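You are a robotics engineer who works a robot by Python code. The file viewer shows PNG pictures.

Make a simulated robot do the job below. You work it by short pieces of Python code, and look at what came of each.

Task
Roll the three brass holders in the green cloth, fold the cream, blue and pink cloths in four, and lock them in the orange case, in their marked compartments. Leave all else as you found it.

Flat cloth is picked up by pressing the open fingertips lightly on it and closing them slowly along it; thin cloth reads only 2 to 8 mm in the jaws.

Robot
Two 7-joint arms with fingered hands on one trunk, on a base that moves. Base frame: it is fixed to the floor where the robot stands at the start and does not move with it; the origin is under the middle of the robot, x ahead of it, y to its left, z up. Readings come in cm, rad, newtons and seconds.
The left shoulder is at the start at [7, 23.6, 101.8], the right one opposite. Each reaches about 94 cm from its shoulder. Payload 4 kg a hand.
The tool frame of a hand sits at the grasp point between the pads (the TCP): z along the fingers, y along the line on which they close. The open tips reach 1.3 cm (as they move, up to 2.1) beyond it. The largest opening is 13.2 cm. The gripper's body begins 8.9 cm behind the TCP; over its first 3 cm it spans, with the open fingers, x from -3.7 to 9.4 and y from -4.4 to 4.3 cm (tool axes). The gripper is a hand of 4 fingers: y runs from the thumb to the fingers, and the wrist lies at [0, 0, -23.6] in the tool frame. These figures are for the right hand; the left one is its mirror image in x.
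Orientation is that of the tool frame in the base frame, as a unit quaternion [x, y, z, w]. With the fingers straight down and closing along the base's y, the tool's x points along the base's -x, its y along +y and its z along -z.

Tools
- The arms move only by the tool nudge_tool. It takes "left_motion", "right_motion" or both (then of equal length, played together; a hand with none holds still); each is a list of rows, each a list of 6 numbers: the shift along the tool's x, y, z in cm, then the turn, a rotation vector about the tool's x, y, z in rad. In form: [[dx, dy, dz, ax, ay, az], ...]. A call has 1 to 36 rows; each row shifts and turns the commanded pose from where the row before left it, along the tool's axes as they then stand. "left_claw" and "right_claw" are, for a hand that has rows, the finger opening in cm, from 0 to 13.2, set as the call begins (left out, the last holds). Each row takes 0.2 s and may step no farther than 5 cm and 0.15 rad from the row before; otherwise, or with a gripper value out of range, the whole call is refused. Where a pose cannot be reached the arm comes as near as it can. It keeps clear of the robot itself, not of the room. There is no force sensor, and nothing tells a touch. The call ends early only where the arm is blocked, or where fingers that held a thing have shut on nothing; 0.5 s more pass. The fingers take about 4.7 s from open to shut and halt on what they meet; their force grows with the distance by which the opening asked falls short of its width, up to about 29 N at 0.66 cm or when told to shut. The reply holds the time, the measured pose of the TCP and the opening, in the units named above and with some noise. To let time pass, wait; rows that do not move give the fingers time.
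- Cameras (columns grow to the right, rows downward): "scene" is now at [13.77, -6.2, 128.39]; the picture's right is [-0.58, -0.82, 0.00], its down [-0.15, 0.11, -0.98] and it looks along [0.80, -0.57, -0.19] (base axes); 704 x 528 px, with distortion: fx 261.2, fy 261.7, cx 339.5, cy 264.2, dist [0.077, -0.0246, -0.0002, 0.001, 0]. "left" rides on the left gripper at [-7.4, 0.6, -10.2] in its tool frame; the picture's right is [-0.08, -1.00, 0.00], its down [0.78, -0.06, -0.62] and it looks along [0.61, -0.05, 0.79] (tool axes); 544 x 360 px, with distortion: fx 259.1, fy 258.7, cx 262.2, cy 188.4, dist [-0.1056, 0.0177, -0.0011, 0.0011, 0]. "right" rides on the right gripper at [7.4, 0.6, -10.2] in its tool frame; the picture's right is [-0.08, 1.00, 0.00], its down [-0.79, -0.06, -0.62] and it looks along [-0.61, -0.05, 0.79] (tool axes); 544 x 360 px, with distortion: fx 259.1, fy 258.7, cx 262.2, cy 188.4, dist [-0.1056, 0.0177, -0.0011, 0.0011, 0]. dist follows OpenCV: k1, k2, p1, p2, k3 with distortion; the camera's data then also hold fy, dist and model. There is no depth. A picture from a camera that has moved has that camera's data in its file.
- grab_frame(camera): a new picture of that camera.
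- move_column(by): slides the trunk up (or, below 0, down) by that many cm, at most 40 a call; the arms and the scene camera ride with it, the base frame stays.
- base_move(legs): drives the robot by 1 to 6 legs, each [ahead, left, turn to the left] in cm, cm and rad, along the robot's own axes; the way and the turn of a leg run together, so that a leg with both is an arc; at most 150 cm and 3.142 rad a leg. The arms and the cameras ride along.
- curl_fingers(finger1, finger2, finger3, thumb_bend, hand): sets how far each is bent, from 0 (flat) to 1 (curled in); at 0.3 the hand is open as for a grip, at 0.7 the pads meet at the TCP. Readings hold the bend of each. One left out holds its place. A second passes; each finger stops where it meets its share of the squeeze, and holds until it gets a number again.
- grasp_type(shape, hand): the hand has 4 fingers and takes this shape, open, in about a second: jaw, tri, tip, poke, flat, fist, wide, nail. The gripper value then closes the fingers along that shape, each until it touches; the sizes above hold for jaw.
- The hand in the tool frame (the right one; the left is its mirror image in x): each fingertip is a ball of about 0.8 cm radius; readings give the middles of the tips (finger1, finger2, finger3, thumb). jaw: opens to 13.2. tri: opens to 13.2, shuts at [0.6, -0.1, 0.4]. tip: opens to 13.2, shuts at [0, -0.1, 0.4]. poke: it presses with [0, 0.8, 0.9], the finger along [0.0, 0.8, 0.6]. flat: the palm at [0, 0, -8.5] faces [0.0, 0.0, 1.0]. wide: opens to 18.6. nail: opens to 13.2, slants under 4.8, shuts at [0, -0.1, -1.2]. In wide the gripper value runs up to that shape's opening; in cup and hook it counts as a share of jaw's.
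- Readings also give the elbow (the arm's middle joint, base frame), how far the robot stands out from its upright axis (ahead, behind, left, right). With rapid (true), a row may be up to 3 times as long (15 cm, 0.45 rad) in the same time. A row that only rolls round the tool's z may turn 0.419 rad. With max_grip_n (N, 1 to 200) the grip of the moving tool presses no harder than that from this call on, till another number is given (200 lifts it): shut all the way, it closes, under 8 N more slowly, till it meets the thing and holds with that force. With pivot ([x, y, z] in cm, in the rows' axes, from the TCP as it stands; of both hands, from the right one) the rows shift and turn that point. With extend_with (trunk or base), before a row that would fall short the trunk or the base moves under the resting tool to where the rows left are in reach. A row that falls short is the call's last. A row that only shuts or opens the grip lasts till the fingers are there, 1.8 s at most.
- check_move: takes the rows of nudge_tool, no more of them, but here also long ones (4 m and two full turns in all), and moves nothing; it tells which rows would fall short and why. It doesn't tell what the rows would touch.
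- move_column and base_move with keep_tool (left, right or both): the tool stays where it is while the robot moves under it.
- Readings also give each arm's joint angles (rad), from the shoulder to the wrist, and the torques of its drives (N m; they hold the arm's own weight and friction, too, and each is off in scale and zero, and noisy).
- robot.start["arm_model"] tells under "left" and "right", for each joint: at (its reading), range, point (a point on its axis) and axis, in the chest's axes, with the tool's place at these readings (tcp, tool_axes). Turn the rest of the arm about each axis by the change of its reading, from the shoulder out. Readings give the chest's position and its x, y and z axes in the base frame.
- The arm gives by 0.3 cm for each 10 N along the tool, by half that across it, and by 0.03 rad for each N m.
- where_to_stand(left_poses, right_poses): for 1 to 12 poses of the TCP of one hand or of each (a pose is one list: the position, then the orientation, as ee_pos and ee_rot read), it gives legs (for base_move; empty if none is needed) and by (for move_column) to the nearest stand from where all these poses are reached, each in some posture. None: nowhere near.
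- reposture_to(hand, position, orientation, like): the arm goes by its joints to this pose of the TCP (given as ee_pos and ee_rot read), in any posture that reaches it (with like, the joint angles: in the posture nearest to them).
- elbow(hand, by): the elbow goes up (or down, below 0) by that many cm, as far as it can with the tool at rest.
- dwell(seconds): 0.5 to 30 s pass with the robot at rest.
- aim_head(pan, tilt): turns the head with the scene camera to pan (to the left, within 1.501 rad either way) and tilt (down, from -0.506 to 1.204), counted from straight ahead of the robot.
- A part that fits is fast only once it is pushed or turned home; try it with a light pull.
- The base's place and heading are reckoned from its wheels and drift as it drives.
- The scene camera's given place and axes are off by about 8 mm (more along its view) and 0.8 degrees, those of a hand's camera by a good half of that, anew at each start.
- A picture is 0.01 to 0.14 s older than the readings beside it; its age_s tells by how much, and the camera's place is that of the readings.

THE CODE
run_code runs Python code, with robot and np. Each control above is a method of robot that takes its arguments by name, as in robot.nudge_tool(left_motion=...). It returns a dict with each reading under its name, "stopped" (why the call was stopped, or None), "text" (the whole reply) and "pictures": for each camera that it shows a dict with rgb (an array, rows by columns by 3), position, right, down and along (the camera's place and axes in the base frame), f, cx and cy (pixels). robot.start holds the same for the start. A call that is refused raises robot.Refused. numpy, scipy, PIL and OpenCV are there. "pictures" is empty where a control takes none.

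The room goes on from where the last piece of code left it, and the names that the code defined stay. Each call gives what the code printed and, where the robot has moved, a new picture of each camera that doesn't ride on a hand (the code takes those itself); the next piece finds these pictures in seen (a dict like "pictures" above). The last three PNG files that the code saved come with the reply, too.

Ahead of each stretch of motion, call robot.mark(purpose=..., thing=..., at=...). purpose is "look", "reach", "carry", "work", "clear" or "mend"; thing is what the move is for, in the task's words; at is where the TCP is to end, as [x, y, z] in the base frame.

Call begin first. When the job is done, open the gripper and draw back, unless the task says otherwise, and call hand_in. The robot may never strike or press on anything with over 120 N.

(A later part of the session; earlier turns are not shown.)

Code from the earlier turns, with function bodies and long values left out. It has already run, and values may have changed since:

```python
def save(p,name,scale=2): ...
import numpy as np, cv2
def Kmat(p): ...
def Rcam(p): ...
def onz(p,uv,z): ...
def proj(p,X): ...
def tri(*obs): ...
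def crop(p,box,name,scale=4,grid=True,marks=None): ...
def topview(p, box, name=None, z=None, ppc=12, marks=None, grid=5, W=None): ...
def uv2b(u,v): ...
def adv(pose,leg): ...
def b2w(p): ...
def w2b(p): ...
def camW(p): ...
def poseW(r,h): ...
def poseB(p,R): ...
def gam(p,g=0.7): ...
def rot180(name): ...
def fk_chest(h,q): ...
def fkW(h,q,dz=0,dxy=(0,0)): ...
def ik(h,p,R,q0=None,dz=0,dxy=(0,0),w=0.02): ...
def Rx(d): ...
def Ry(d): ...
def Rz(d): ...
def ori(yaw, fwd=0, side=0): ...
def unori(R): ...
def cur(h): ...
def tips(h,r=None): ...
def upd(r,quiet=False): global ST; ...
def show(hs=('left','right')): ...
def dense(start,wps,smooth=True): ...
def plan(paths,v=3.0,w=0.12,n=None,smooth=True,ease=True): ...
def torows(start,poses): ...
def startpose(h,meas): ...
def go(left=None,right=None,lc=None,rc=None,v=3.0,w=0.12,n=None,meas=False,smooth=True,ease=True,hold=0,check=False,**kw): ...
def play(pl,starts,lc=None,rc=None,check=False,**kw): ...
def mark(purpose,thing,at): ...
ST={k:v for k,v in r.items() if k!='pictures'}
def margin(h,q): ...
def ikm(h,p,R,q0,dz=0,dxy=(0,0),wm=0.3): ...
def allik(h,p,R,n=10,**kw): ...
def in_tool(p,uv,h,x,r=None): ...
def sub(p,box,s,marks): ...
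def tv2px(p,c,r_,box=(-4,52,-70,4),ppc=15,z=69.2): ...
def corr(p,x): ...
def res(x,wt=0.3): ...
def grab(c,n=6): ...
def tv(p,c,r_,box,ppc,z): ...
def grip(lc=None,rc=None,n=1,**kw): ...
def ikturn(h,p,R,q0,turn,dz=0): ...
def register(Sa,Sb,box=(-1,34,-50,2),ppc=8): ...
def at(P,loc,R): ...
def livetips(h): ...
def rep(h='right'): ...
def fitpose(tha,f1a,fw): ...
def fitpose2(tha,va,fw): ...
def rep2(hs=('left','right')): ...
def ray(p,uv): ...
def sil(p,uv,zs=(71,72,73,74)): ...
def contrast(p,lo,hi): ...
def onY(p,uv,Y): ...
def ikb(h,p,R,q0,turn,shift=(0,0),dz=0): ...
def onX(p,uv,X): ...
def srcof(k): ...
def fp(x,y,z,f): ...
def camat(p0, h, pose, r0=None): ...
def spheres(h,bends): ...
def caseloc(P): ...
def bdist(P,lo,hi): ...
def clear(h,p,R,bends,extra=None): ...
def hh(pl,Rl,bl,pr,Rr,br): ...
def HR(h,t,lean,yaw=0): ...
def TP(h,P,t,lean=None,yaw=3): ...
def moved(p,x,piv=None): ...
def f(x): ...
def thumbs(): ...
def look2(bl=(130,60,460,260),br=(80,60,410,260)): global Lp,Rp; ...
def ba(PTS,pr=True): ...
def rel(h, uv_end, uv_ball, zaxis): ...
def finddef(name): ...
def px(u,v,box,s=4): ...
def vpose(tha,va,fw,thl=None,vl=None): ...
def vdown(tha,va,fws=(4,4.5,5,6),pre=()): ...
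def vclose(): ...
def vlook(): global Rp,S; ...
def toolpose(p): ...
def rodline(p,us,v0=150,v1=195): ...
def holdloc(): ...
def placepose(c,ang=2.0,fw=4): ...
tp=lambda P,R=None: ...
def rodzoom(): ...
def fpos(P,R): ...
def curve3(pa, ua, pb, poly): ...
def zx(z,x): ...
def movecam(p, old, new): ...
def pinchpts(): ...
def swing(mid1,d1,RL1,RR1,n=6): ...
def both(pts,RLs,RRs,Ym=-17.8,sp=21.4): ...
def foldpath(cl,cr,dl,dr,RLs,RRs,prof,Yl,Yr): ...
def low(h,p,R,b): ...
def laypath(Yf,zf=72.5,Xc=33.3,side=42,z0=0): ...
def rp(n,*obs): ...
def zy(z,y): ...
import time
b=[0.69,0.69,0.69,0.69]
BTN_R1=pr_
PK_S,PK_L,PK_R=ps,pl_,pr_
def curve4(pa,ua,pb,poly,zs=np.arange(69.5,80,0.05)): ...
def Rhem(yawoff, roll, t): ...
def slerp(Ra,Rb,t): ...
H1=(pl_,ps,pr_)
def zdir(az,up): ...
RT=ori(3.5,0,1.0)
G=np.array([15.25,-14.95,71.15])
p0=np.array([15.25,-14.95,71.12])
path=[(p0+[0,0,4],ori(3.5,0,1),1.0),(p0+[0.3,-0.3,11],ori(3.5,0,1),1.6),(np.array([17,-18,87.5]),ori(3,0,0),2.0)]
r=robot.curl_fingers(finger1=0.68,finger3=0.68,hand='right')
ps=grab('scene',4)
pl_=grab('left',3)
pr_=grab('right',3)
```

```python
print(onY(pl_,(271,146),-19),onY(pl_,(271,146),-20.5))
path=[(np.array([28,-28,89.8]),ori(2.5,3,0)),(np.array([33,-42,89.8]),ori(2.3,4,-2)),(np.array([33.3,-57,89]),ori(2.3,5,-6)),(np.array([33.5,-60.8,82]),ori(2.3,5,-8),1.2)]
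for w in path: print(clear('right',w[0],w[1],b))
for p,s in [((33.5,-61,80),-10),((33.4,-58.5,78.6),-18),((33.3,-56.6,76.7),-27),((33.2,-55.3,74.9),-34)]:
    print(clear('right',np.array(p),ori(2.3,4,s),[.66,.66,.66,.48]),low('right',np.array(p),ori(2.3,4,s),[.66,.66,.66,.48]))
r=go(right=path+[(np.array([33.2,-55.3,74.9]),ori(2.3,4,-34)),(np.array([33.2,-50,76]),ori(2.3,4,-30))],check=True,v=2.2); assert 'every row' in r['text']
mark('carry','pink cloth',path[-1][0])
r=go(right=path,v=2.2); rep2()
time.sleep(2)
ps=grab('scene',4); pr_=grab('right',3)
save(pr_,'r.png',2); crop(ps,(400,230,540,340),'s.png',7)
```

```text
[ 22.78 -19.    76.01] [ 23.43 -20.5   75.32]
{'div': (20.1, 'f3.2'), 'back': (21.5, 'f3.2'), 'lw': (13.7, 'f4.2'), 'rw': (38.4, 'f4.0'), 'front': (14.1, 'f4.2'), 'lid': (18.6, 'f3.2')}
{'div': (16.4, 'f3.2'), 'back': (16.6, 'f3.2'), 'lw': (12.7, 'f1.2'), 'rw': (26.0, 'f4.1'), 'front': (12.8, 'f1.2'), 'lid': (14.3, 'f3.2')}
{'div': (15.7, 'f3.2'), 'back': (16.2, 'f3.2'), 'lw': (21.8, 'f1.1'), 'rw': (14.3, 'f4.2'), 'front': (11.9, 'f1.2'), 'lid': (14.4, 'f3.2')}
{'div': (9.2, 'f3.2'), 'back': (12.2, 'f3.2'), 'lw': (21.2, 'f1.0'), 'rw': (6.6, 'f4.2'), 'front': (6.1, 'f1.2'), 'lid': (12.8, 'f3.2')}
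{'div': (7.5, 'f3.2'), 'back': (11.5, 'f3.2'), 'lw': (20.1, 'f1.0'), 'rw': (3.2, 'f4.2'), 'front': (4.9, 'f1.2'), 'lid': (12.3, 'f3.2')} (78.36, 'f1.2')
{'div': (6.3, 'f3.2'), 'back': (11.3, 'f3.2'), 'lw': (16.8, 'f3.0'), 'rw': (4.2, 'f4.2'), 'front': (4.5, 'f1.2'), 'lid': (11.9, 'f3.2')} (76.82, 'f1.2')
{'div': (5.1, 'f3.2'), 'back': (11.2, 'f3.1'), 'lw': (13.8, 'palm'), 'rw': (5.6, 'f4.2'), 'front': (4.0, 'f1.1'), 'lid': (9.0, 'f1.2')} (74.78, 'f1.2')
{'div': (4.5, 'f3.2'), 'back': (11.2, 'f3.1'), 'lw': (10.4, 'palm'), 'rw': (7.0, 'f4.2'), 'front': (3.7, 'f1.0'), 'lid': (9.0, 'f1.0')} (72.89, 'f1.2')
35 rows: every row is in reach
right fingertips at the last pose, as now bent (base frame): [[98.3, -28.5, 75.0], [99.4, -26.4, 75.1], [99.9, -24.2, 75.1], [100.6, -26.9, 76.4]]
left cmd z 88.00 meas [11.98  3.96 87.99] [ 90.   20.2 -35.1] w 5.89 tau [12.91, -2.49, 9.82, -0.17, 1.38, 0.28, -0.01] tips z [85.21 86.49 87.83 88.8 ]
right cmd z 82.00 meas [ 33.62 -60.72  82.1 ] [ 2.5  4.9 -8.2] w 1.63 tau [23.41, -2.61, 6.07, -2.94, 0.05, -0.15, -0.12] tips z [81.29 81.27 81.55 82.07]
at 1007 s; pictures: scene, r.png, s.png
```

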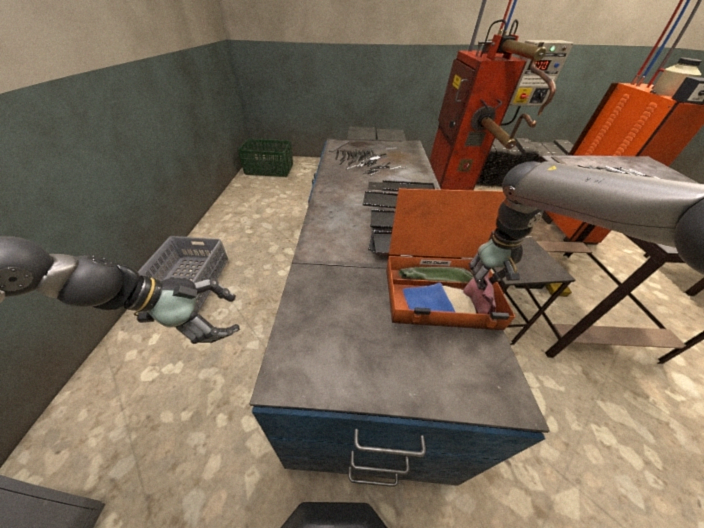

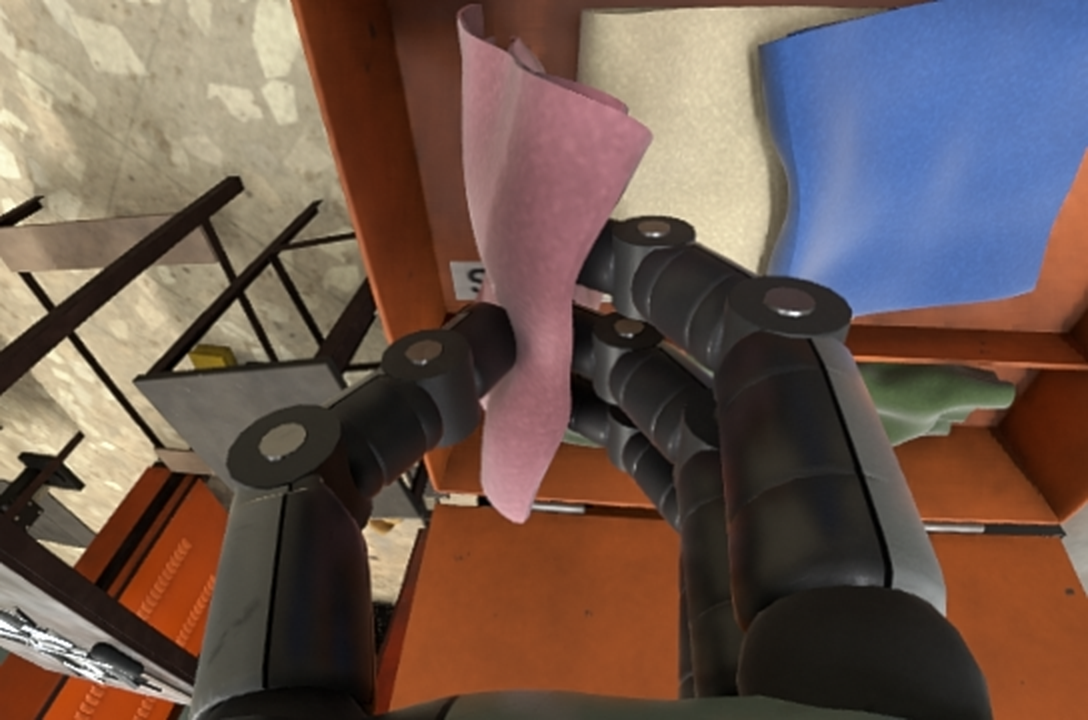

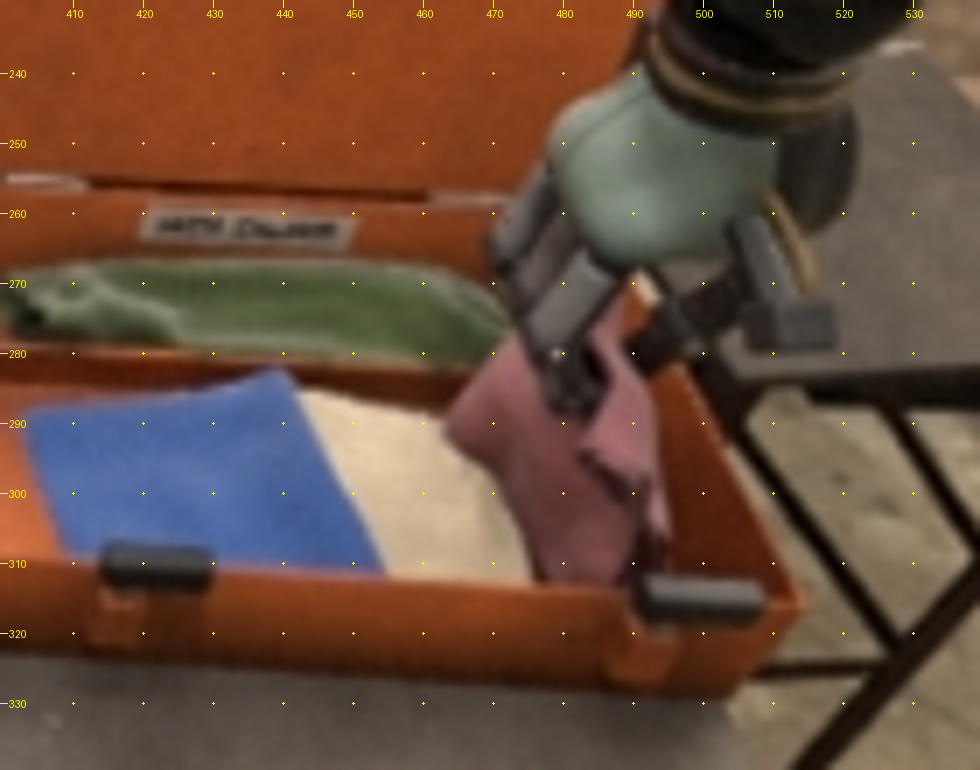

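```python
print(tri((pr_,(303,149)),(ps,(463,291))))
path=[(np.array([33.3,-61.3,84.2]),ori(2.3,9,-6),0.7)]
mark('mend','pink cloth',path[-1][0])
r=go(right=path); rep2()
time.sleep(2)
ps=grab('scene',6); pr_=grab('right',3); pl_=grab('left',4)
save(pr_,'r.png',2); crop(ps,(400,230,540,340),'s.png',7); crop(gam(pl_,0.7),(240,150,330,230),'l.png',10)
```

```text
(array([ 38.78, -58.86,  71.6 ]), [6.2, 1.8])
left cmd z 88.00 meas [11.98  3.95 88.  ] [ 90.   20.2 -35.1] w 5.89 tau [12.21, -2.56, 10.04, 0.1, 1.42, 0.16, 0.02] tips z [85.22 86.5  87.84 88.81]
right cmd z 84.20 meas [ 33.38 -61.15  84.32] [ 2.5  9.1 -6.3] w 1.63 tau [21.82, -2.98, 6.94, -3.21, 0.22, -0.24, -0.05] tips z [83.37 83.51 83.97 84.26]
at 1009 s; pictures: scene, r.png, s.png, l.png
```

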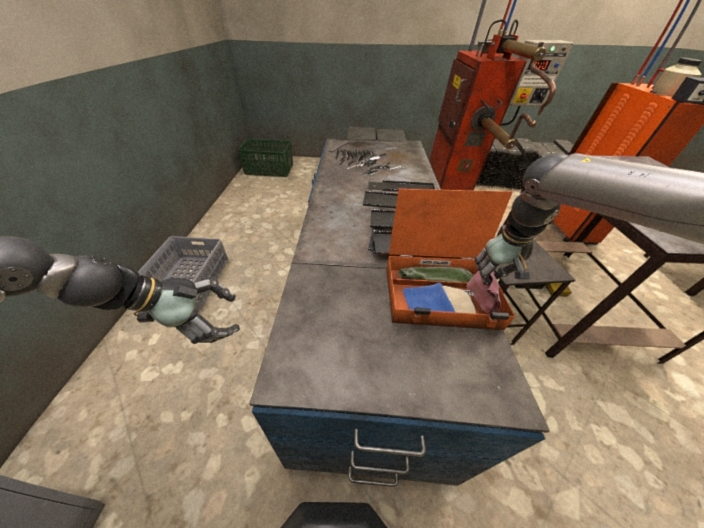

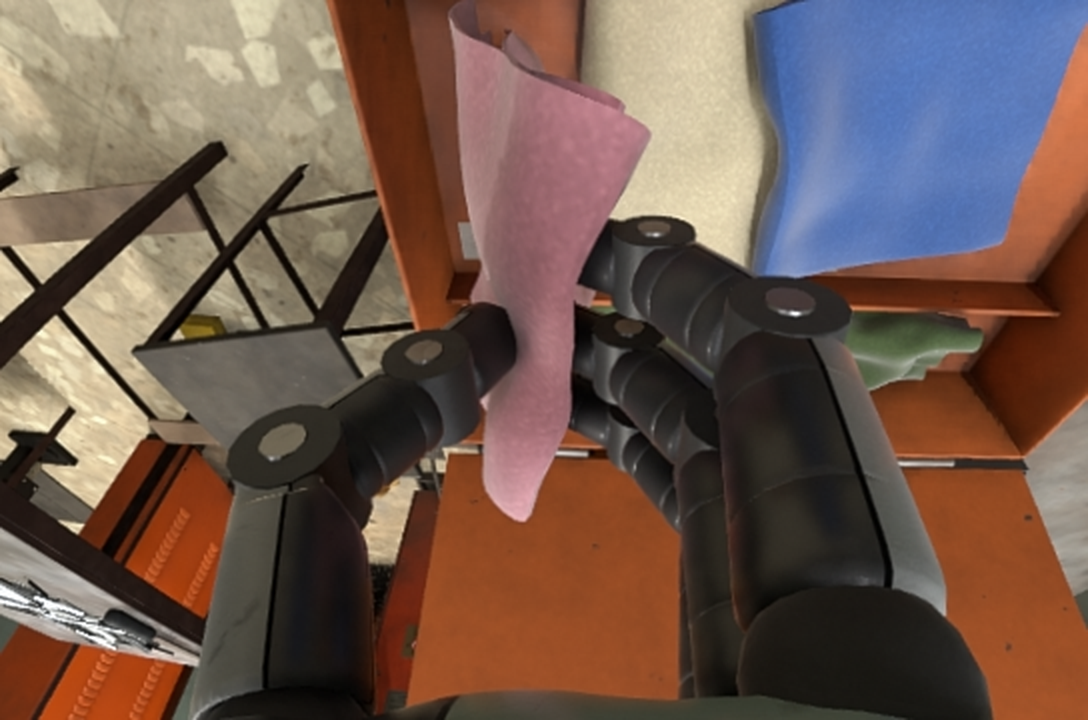

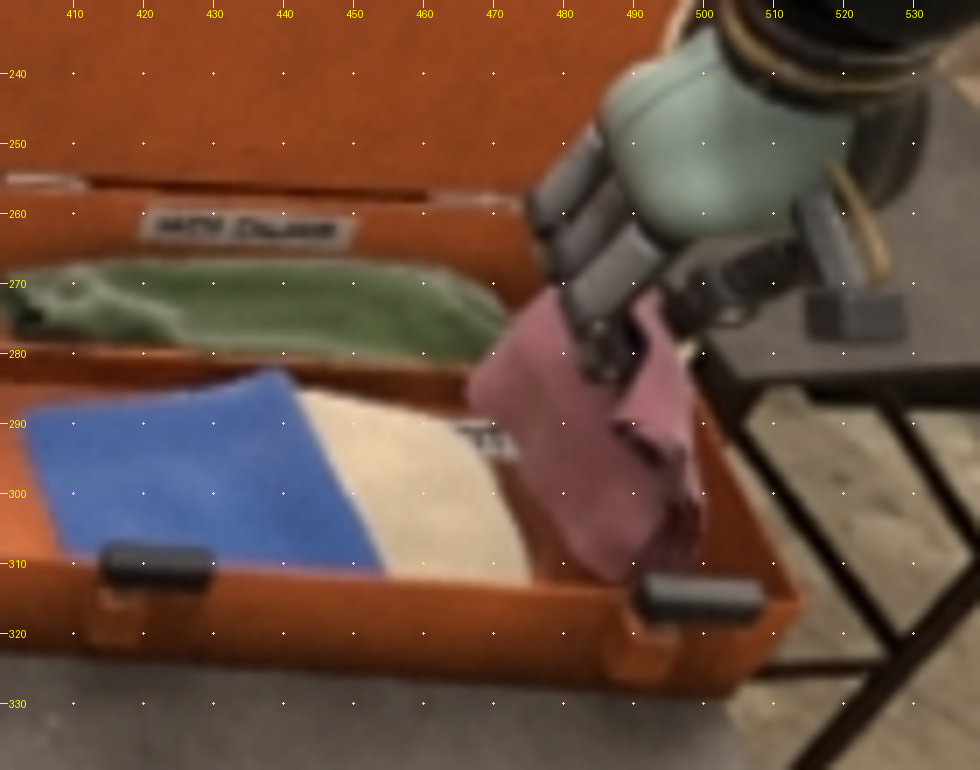

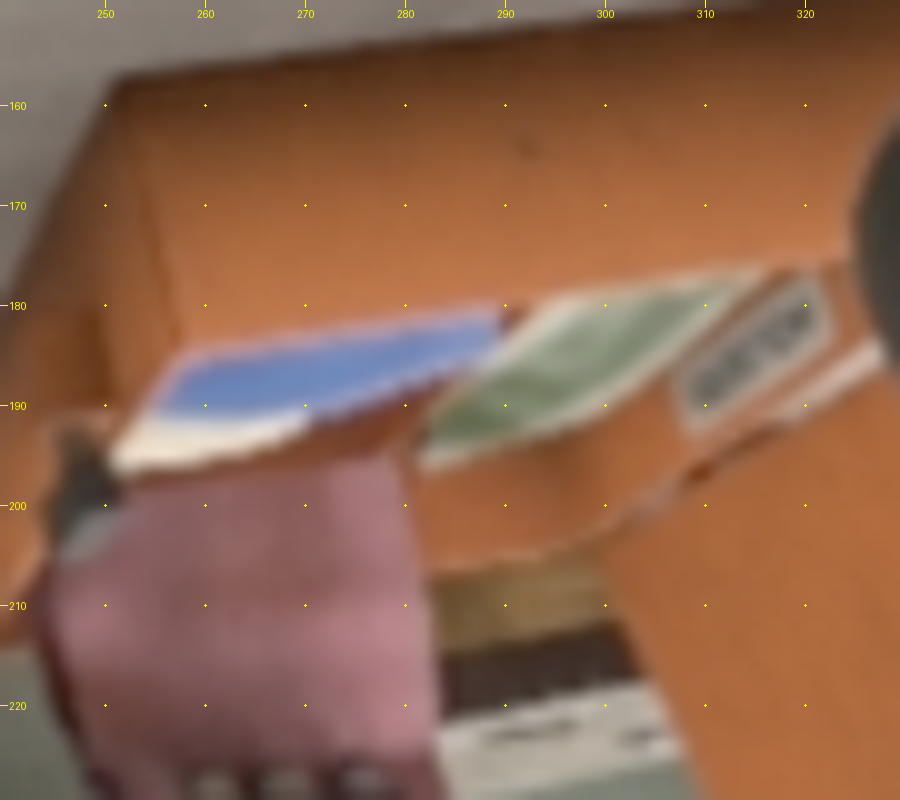

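```python
print('far-bottom',tri((pr_,(295,152)),(ps,(466.5,286.5)),(pl_,(279,194.5))))
print('near-bottom',tri((pr_,(232,1)),(ps,(498,309))))
hemL=[(279,194.5),(270,196),(260,197.5),(250,199),(244,200)]
for uv in [(466.5,286.5),(471,291),(475,298),(480,306),(484,311),(490,313)]: print(uv,curve4(ps,uv,pl_,hemL,zs=np.arange(70,80,0.05)))
for uv in [(237,148),(240,130),(232,90),(228,40)]: print(uv,np.round(onz(pr_,uv,74.3),1))
```

```text
far-bottom (array([ 38.92, -59.42,  74.35]), [11.8, 3.2, 0.4])
near-bottom (array([ 27.53, -63.59,  76.85]), [2.1, 0.5])
(466.5, 286.5) (array([ 37.36, -58.81,  74.55]), np.float64(0.0))
(471, 291) (array([ 35.82, -59.8 ,  74.3 ]), np.float64(0.05))
(475, 298) (array([ 33.23, -60.28,  74.15]), np.float64(0.03))
(480, 306) (array([ 30.45, -60.93,  73.95]), np.float64(0.02))
(484, 311) (array([ 28.83, -61.59,  73.8 ]), np.float64(0.03))
(490, 313) (array([ 28.59, -63.29,  73.4 ]), np.float64(0.03))
(237, 148) [ 40.1 -64.9  74.3]
(240, 130) [ 38.1 -64.4  74.3]
(232, 90) [ 34.2 -64.7  74.3]
(228, 40) [ 30.4 -64.6  74.3]
at 1009 s; pictures: none, as the robot has not moved
```

```python
path=[(np.array([33.3,-62.6,82.0]),ori(2.3,7,-6),0.8),(np.array([33.3,-62.0,80.5]),ori(2.3,6,-7),0.6),(np.array([33.2,-58.5,79.9]),ori(2.3,6,-12),0.9),(np.array([33.1,-55.5,78.5]),ori(2.3,6,-20),0.9),(np.array([33,-53,76.6]),ori(2.3,6,-28),0.9),(np.array([33,-51.2,75.1]),ori(2.3,6,-34),0.7)]
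for w in path: print(low('right',w[0],w[1],b),clear('right',w[0],w[1],b))
r=go(right=path,check=True,w=0.07); assert 'every row' in r['text']
mark('carry','pink cloth',path[-1][0])
r=go(right=path,w=0.07); rep2()
time.sleep(1.5)
ps=grab('scene',4); pr_=grab('right',3)
save(pr_,'r.png',2); crop(ps,(380,230,520,340),'s.png',7)
```

```text
(80.4, 'f1.2') {'div': (9.5, 'f3.2'), 'back': (12.5, 'f3.2'), 'lw': (23.0, 'f1.0'), 'rw': (5.4, 'f4.2'), 'front': (5.9, 'f1.2'), 'lid': (13.0, 'f3.2')}
(78.93, 'f1.2') {'div': (8.2, 'f3.2'), 'back': (11.9, 'f3.2'), 'lw': (21.9, 'f1.0'), 'rw': (4.7, 'f4.2'), 'front': (5.0, 'f1.2'), 'lid': (12.7, 'f3.2')}
(78.28, 'f1.2') {'div': (7.6, 'f3.2'), 'back': (11.7, 'f3.2'), 'lw': (18.0, 'f1.0'), 'rw': (7.2, 'f4.1'), 'front': (4.8, 'f1.2'), 'lid': (12.5, 'f3.2')}
(76.83, 'f1.2') {'div': (6.5, 'f3.2'), 'back': (11.5, 'f3.2'), 'lw': (14.1, 'f3.0'), 'rw': (9.5, 'f4.1'), 'front': (4.3, 'f1.2'), 'lid': (12.1, 'f3.2')}
(74.89, 'f1.2') {'div': (5.3, 'f3.2'), 'back': (11.4, 'f3.1'), 'lw': (10.6, 'palm'), 'rw': (11.8, 'f4.1'), 'front': (3.8, 'f1.1'), 'lid': (9.0, 'f1.2')}
(73.38, 'f1.2') {'div': (4.7, 'f3.2'), 'back': (11.3, 'f3.1'), 'lw': (7.2, 'palm'), 'rw': (13.7, 'f4.1'), 'front': (3.5, 'f1.0'), 'lid': (9.0, 'f1.1')}
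22 rows: every row is in reach
right fingertips at the last pose, as now bent (base frame): [[99.3, -29.1, 74.0], [100.4, -27.1, 74.1], [100.8, -24.8, 74.2], [101.5, -27.5, 75.6]]
left cmd z 88.00 meas [11.97  4.01 87.98] [ 90.   20.2 -35.1] w 5.89 tau [11.73, -2.45, 9.92, 0.18, 1.46, 0.32, 0.04] tips z [85.2  86.48 87.82 88.79]
right cmd z 75.10 meas [ 33.09 -51.05  75.17] [  2.4   6.1 -34. ] w 1.6 tau [24.43, -1.12, 3.24, -3.86, -0.57, -0.35, -0.15] tips z [74.01 74.14 74.22 75.53]
at 1014 s; pictures: scene, r.png, s.png
```

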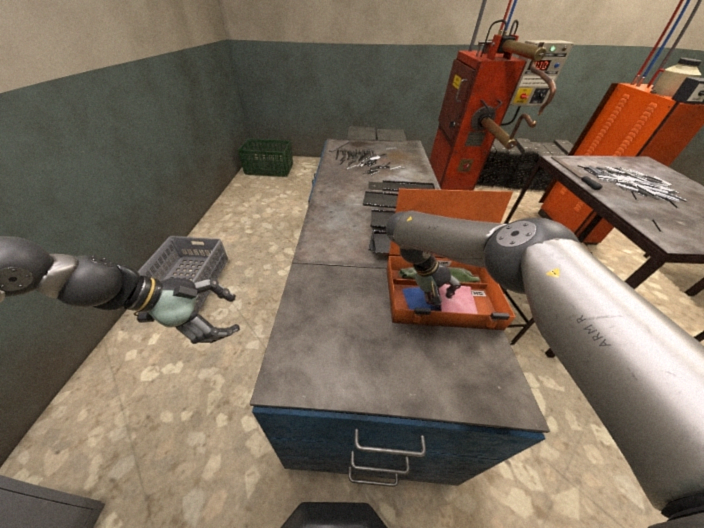

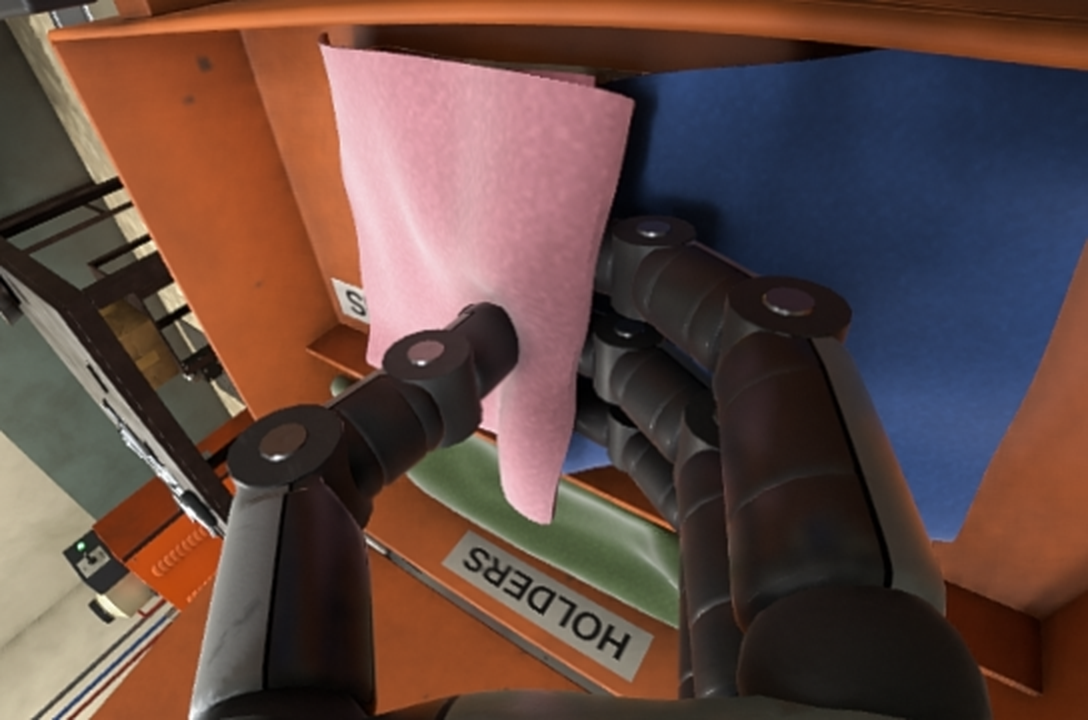

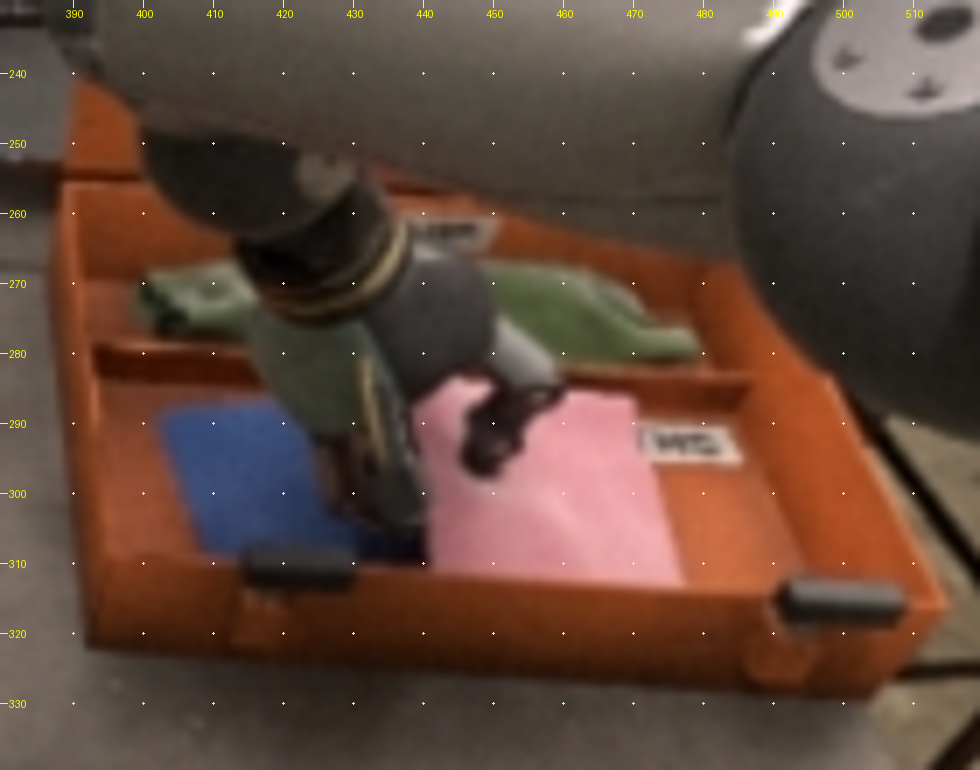

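```python
p0=np.array([33,-51.2,75.1]); b3=[.67,.67,.67,.5]
path=[(p0+[0,1.8,-0.1],ori(2.3,5,-32),0.7),(p0+[0,3.7,0.1],ori(2.3,4,-29),0.8),(p0+[0,5.0,2.2],ori(2.3,3,-24),1.2),(p0+[-0.5,4.4,7],ori(2.3,2,-14),1.8),(np.array([30,-51,87]),ori(2.3,0,0),2)]
for p,R,_ in path: print(low('right',p,R,b3),clear('right',p,R,b3))
r=go(right=path,check=True,w=0.1); assert 'every row' in r['text']
mark('clear','pink cloth',path[-1][0])
r=robot.curl_fingers(finger1=0.67,finger2=0.67,finger3=0.67,thumb_bend=0.5,hand='right'); upd(r)
r=go(right=path,w=0.1); rep2()
time.sleep(1.0)
ps=grab('scene',6); pr_=grab('right',6)
save(pr_,'r.png',2); crop(ps,(380,180,530,340),'s.png',6)
```

```text
(73.09, 'f1.2') {'div': (4.5, 'f3.2'), 'back': (11.2, 'f3.1'), 'lw': (6.1, 'palm'), 'rw': (13.0, 'f4.2'), 'front': (3.7, 'f1.0'), 'lid': (9.0, 'f1.1')}
(73.35, 'f1.2') {'div': (4.5, 'f3.2'), 'back': (11.1, 'f3.1'), 'lw': (4.7, 'f3.0'), 'rw': (14.8, 'f4.2'), 'front': (3.9, 'f1.0'), 'lid': (9.0, 'f1.1')}
(75.55, 'f1.2') {'div': (5.4, 'f3.2'), 'back': (11.1, 'f3.1'), 'lw': (4.5, 'f2.0'), 'rw': (16.1, 'f4.2'), 'front': (4.3, 'f1.1'), 'lid': (11.5, 'f3.2')}
(80.52, 'f1.2') {'div': (9.3, 'f3.2'), 'back': (12.5, 'f3.2'), 'lw': (8.8, 'f1.1'), 'rw': (16.4, 'f4.2'), 'front': (5.8, 'f1.2'), 'lid': (13.2, 'f3.2')}
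(85.73, 'f1.2') {'div': (15.1, 'f3.2'), 'back': (17.2, 'f3.2'), 'lw': (15.7, 'f1.1'), 'rw': (14.7, 'f4.2'), 'front': (9.2, 'f1.2'), 'lid': (16.8, 'block')}
15 rows: every row is in reach
right fingertips at the last pose, as now bent (base frame): [[97.3, -31.6, 86.6], [98.4, -29.6, 86.4], [99.0, -27.3, 86.5], [100.0, -30.2, 86.9]]
left cmd z 88.00 meas [11.99  3.97 87.98] [ 90.   20.2 -35.1] w 5.89 tau [11.7, -2.5, 9.25, 0.05, 1.35, 0.15, 0.03] tips z [85.2  86.48 87.82 88.79]
right cmd z 87.00 meas [ 30.   -50.86  87.04] [ 2.5  0.  -0.2] w 4.54 tau [22.13, -2.6, 7.1, -2.91, -0.04, 0.08, -0.15] tips z [86.46 86.41 86.39 86.75]
at 1020 s; pictures: scene, r.png, s.png
```

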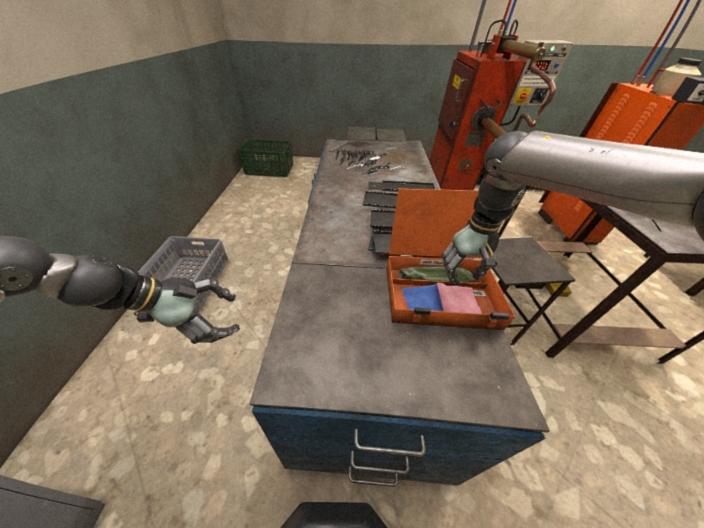

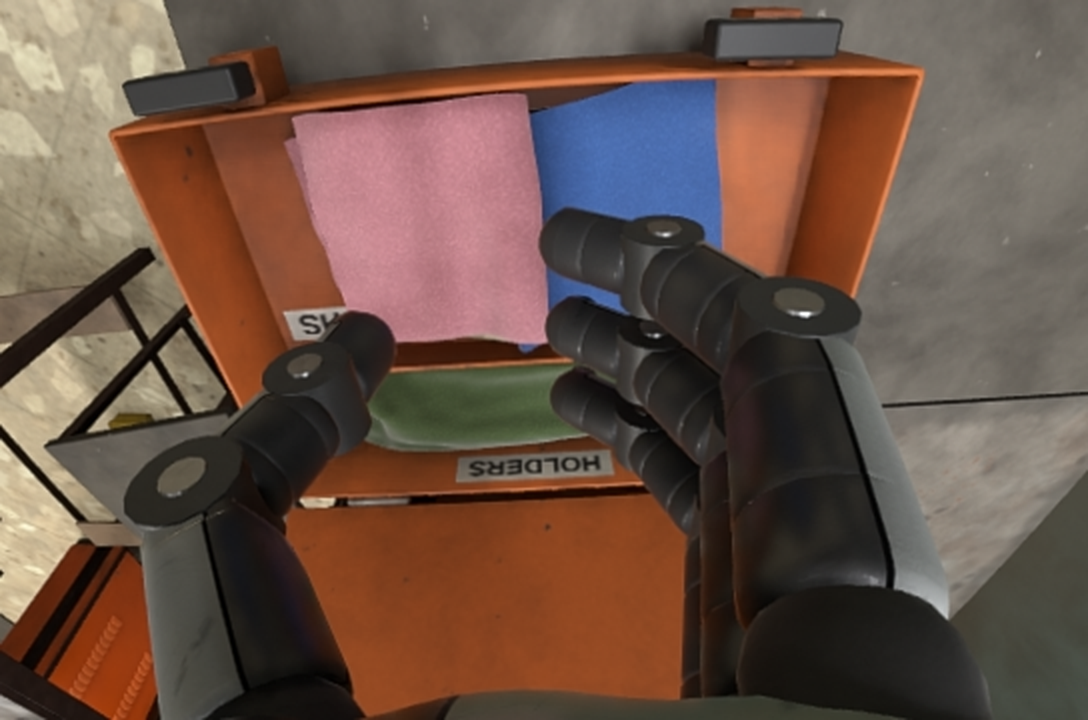

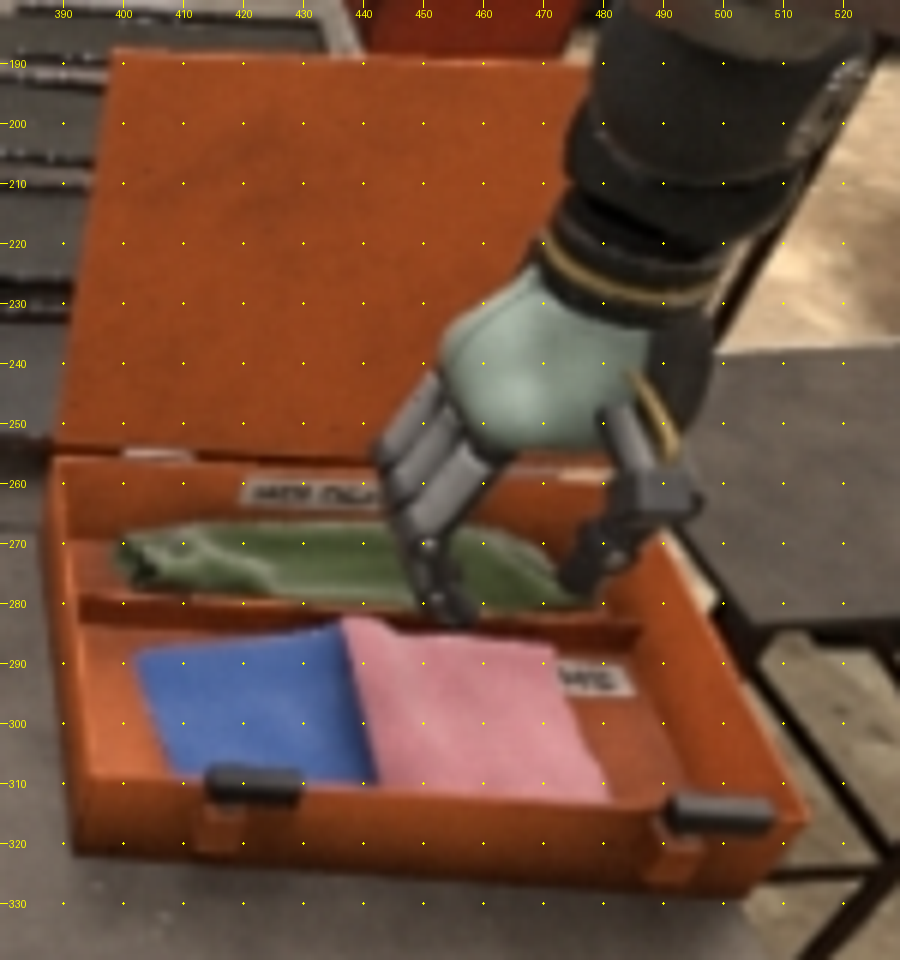

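```python
BTN_R2=pr_; BTN_S=ps
pl_=grab('left',8); BTN_L=pl_
crop(gam(pr_,0.7),(335,0,470,50),'a.png',8); crop(gam(pr_,0.7),(45,10,165,80),'b.png',9); crop(gam(pl_,0.8),(225,140,395,275),'l.png',6)
```

```text
at 1020 s; pictures: a.png, b.png, l.png
```

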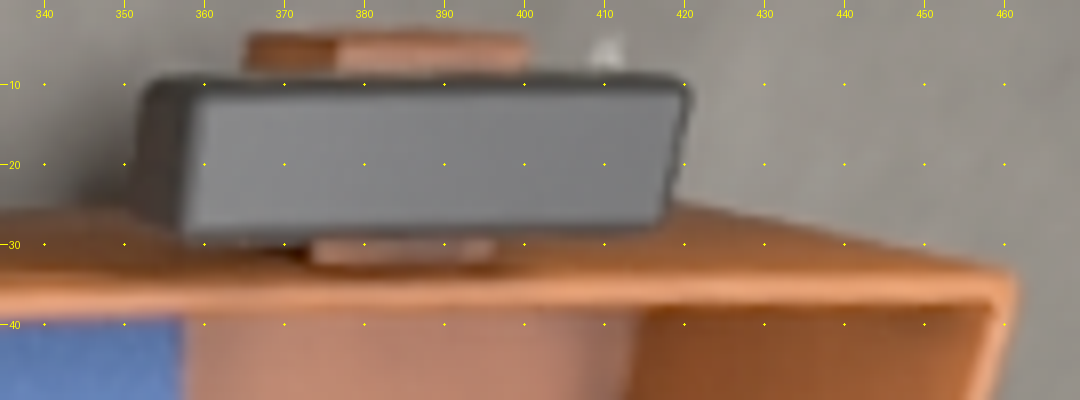

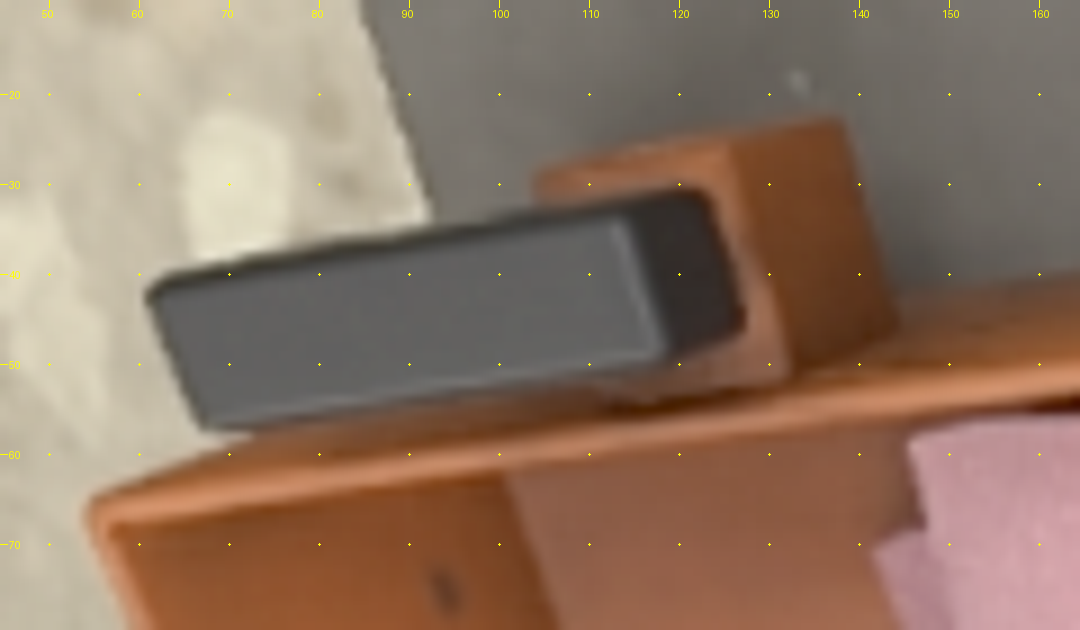

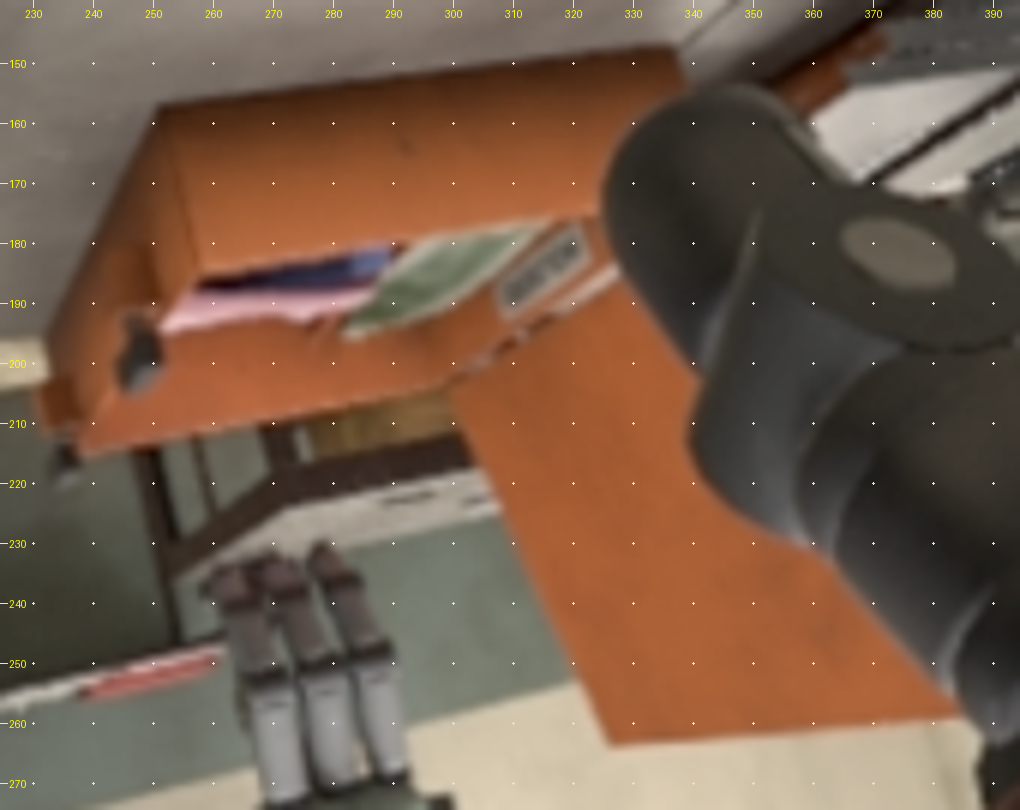

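```python
ps=grab('scene',12); BTN_S=ps
crop(ps,(385,298,440,328),'a.png',18); crop(ps,(475,300,525,335),'b.png',18)
print('rim FL',tri((BTN_R2,(461.5,34)),(BTN_L,(256.5,186)),(ps,(392.5,309.5))))
print('rim FR',tri((BTN_R2,(54,65)),(BTN_L,(237.5,215.5)),(ps,(514.5,316.5))))
print('lid TL',tri((PK_L,(368,301)),(ps,(398,187.5))), tri((PK_L,(368,301)),(ps,(398,187.5)),(BTN_L,(392,258.5))))
print('lid TR',tri((PK_L,(311.5,290)),(BTN_L,(326,263.5)),(H1[1],(510,190.5))))
print('lid BL',tri((ps,(388.5,254)),(PK_L,(326.5,191))))
print('lid BR',tri((BTN_L,(299,204)),(PK_L,(289.5,221)),(H1[1],(486.5,258))))
for z in (77.8,78.3,78.8):
    print(z,[np.round(onz(BTN_R2,uv,z)[:2],2).tolist() for uv in [(359,11.5),(420,10),(417,28),(357.5,29)]],[np.round(onz(BTN_R2,uv,z)[:2],2).tolist() for uv in [(61,42),(113.5,34),(118.5,49),(67,57)]])
for z in (75.5,76,76.5):
    print(z,[np.round(onz(BTN_R2,uv,z)[:2],2).tolist() for uv in [(376.5,4),(401,4),(396,32),(373.5,32)]],[np.round(onz(BTN_R2,uv,z)[:2],2).tolist() for uv in [(104,29),(126,25),(132.5,51.5),(111,54)]])
```

```text
rim FL (array([ 24.77, -35.53,  76.76]), [11.3, 3.0, 2.6])
rim FR (array([ 25.87, -67.25,  76.97]), [4.0, 0.9, 1.9])
lid TL (array([ 51.57, -34.71,  99.59]), [0.2, 0.1]) (array([ 51.64, -34.7 ,  99.56]), [0.4, 0.2, 0.4])
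lid TR (array([ 52.1 , -66.15,  99.46]), [0.7, 0.8, 0.2])
lid BL (array([ 47.34, -34.91,  77.4 ]), [0.1, 0.1])
lid BR (array([ 48.63, -67.29,  77.39]), [0.5, 1.4, 0.8])
77.8 [[23.88, -44.47], [23.71, -40.35], [24.8, -40.26], [24.93, -44.41]] [[24.54, -65.33], [24.44, -61.15], [25.44, -61.1], [25.58, -65.32]]
78.3 [[23.85, -44.62], [23.68, -40.61], [24.75, -40.53], [24.88, -44.57]] [[24.5, -64.96], [24.4, -60.88], [25.37, -60.84], [25.52, -64.95]]
78.8 [[23.82, -44.78], [23.66, -40.87], [24.7, -40.79], [24.82, -44.73]] [[24.46, -64.58], [24.36, -60.61], [25.31, -60.57], [25.45, -64.57]]
75.5 [[23.49, -42.53], [23.46, -40.69], [25.34, -40.64], [25.37, -42.41]] [[24.2, -63.03], [24.1, -61.17], [26.03, -61.22], [26.05, -63.08]]
76 [[23.48, -42.71], [23.44, -40.92], [25.29, -40.87], [25.31, -42.6]] [[24.17, -62.75], [24.08, -60.93], [25.95, -60.98], [25.98, -62.8]]
76.5 [[23.47, -42.9], [23.43, -41.15], [25.23, -41.1], [25.26, -42.78]] [[24.14, -62.46], [24.05, -60.69], [25.88, -60.74], [25.91, -62.52]]
at 1020 s; pictures: a.png, b.png
```

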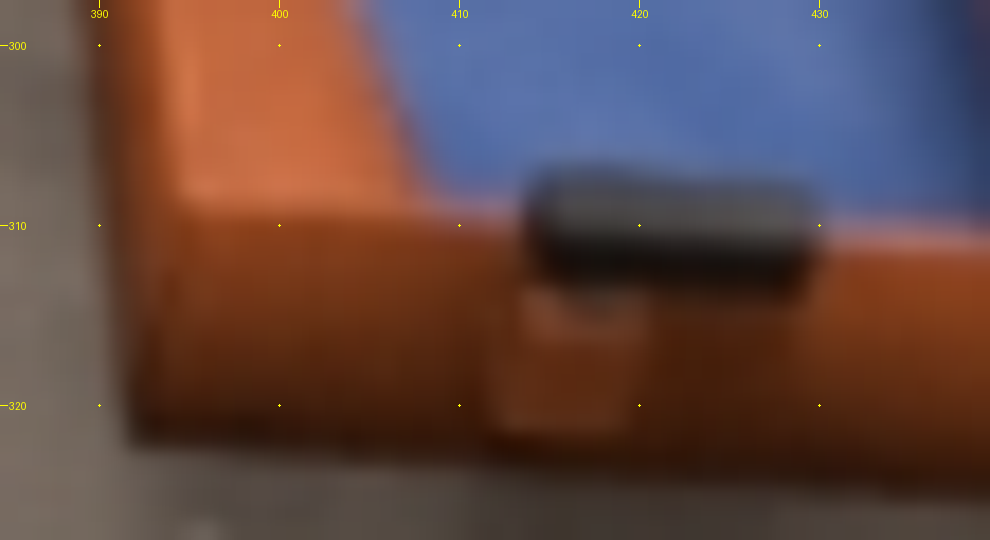

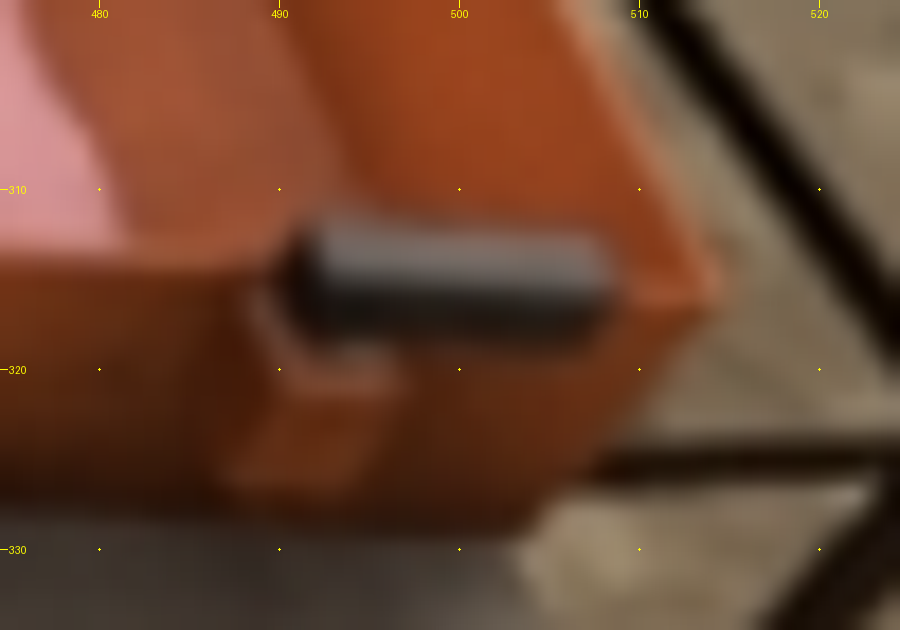

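```python
ya=np.radians(2.3); ex=np.array([np.cos(ya),np.sin(ya),0]); ey=np.array([-np.sin(ya),np.cos(ya),0]); ez=np.array([0,0,1.])
print([np.round(onz(BTN_R2,uv,76.7),2) for uv in [(461.5,34),(340,35.5),(160,48),(54,65)]])
HL=np.array([48.1,-51.4,76.9])
def ldir(th): t=np.radians(th); return -np.cos(t)*ex+np.sin(t)*ez, np.sin(t)*ex+np.cos(t)*ez   # radial, outer normal
def lidclear(p,R,bends,th):
    sp,nm=spheres('right',bends); P=p+sp[:,:3]@R.T-HL; rd,n=ldir(th)
    Q=np.stack([P@rd,P@ey,P@n],1); d=bdist(Q,np.array([0,-16,-0.15]),np.array([22.8,16,0.15]))-sp[:,3]
    out={}
    for key in ('f4','f2','palm','cam'):
        idx=[i for i,x in enumerate(nm) if x.startswith(key)]; i=idx[int(np.argmin(d[idx]))]; out[key]=(round(float(d[i]),2),nm[i],np.round(Q[i,[0,2]],1).tolist())
    return out
def lidpose(th,phi,rc,off=0):
    rd,n=ldir(th); R=Rz(2.3)@ori(90,phi,0)
    return HL+rd*rc+n*off-0.45*R[:,2],R
bo=[0.545]*4; bm=[0.605]*4
for th,phi,rc,off,bb in [(100.7,40,19.0,0,bo),(100.7,40,19.6,0,bm),(88,41,19.8,0,bm),(70,43,20,0,bm),(50,45,20.3,0,bm),(30,48,20.3,0,bm),(15,50,20.2,0,bm),(8,50,20.2,0,bm)]:
    p,R=lidpose(th,phi,rc,off); print(th,np.round(p,1),lidclear(p,R,bb,th))
sp,nm=spheres('right',bo); print([np.round(s,2) for s,n in zip(sp,nm) if n in('f4.2','f2.2')][4::5])
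```

```text
[array([ 25.2, -36.1,  76.7]), array([ 25.47, -45.27,  76.7 ]), array([ 25.78, -58.45,  76.7 ]), array([ 26.21, -67.55,  76.7 ])]
100.7 [ 51.3 -51.3  95.9] {'f4': (0.76, 'f4.2', [23.2, 1.8]), 'f2': (1.1, 'f2.2', [16.4, -2.1]), 'palm': (6.73, 'palm', [28.1, -6.6]), 'cam': (7.76, 'cam', [25.9, -9.4])}
100.7 [ 51.4 -51.3  96.5] {'f4': (0.3, 'f4.2', [23.1, 1.3]), 'f2': (0.48, 'f2.2', [17.8, -1.4]), 'palm': (7.12, 'palm', [28.7, -6.6]), 'cam': (7.96, 'cam', [26.5, -9.4])}
88 [ 47.1 -51.4  97. ] {'f4': (0.9, 'f4.2', [21.4, 1.9]), 'f2': (0.83, 'f2.2', [18.3, -1.8]), 'palm': (6.9, 'palm', [30.1, -4.6]), 'cam': (7.52, 'cam', [28.5, -7.8])}
70 [ 41.  -51.7  96. ] {'f4': (1.26, 'f4.2', [21.0, 2.2]), 'f2': (1.17, 'f2.2', [19.0, -2.1]), 'palm': (6.84, 'palm', [31.1, -1.6]), 'cam': (7.15, 'cam', [30.5, -5.1])}
50 [ 34.7 -51.9  92.8] {'f4': (1.46, 'f4.2', [20.6, 2.4]), 'f2': (1.36, 'f2.2', [20.0, -2.3]), 'palm': (7.15, 'palm', [31.4, 1.9]), 'cam': (7.17, 'cam', [31.9, -1.6])}
30 [ 30.2 -52.1  87.4] {'f4': (1.43, 'f4.2', [19.8, 2.4]), 'f2': (1.33, 'f2.2', [20.7, -2.3]), 'palm': (7.13, 'palm', [31.5, -0.6]), 'cam': (7.18, 'cam', [31.8, 1.8])}
15 [ 28.3 -52.2  82.4] {'f4': (1.27, 'f4.2', [19.2, 2.2]), 'f2': (1.18, 'f2.2', [21.1, -2.1]), 'palm': (7.05, 'palm', [31.3, 2.0]), 'cam': (7.24, 'cam', [31.0, 4.4])}
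8 [ 27.8 -52.2  80. ] {'f4': (1.13, 'f4.2', [19.0, 2.1]), 'f2': (1.05, 'f2.2', [21.4, -2.0]), 'palm': (7.12, 'palm', [30.9, 3.3]), 'cam': (7.39, 'cam', [30.4, 5.7])}
[array([0. , 3.3, 0.5, 0.8]), array([ 0. , -3.4,  0.4,  0.8])]
at 1020 s; pictures: none, as the robot has not moved
```

```python
pS,RS=lidpose(100.7,40,19.3,0.1)
rd,n=ldir(100.7)
pre=pS+rd*7.0-n*0.6
p0,R0=startpose('right',False)
path=[(np.array([34,-51,96]),slerp(R0,RS,0.5)),(np.array([43,-51.2,103]),slerp(R0,RS,0.85)),(pre,RS,1.5)]
for w in path: print(np.round(w[0],1),lidclear(w[0],w[1],bo,100.7))
arc=[lidpose(*a) for a in [(95,40.5,19.7),(88,41,19.8),(79,42,19.9),(70,43,20),(60,44,20.2),(50,45,20.3),(40,46.5,20.3),(30,48,20.3),(22,49,20.25),(15,50,20.2),(8,50,20.2)]]
r=go(right=path+[(pS,RS)]+arc[1::3],check=True,v=4.5,w=0.14); print(r['text'][:80])
r=go(right=path,check=True,v=2.5,w=0.12); assert 'every row' in r['text']
mark('reach','orange case lid',pS)
r=go(right=path,v=2.5,w=0.12,rc=4.6); show(['right'])
ps=grab('scene',6); pr_=grab('right',4); pl_=grab('left',4)
save(pr_,'r.png',2); save(pl_,'l.png',2)
```

```text
[ 34 -51  96] {'f4': (14.29, 'f4.1', [19.3, -15.4]), 'f2': (18.01, 'f2.2', [14.2, -19.0]), 'palm': (18.07, 'palm', [27.0, -19.4]), 'cam': (26.57, 'cam', [25.6, -27.6])}
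[ 43.  -51.2 103. ] {'f4': (7.39, 'f4.2', [26.8, -7.3]), 'f2': (10.76, 'f2.2', [22.0, -11.7]), 'palm': (17.01, 'palm', [34.3, -14.8]), 'cam': (19.48, 'cam', [31.2, -19.9])}
[ 52.2 -51.2 103.2] {'f4': (5.54, 'f4.2', [29.0, 1.6]), 'f2': (1.77, 'f2.2', [23.7, -2.6]), 'palm': (11.74, 'palm', [30.9, -10.7]), 'cam': (12.26, 'cam', [33.2, -9.9])}
28 rows: every row is in reach
right fingertips at the last pose, as now bent (base frame): [[101.4, -33.7, 78.8], [99.3, -32.8, 78.7], [97.2, -31.9, 78.7], [100.5, -29.6, 83.2]]
every row is in reach
right fingertips at the last pose, as now bent (base frame
20 rows: every row is in reach
right fingertips at the last pose, as now bent (base frame): [[110.1, -11.1, 102.1], [108.0, -10.2, 102.0], [105.9, -9.4, 102.0], [109.5, -6.4, 105.8]]
right [ 52.2  -51.08 103.28] [93.3 40.1  1.7] w 4.61 q [1.984, 0.449, -2.224, 0.862, -0.803, 0.23, -0.951] tau [24.69, -3.25, 5.9, -4.77, 1.14, -0.3, -0.16]
   tips [[50.28, -53.45, 100.97], [50.24, -51.16, 100.89], [50.14, -48.87, 100.89], [54.92, -50.9, 105.29]] bend [0.56, 0.56, 0.56, 0.56]
t 1024.0 chest z 115.97
at 1024 s; pictures: scene, r.png, l.png
```

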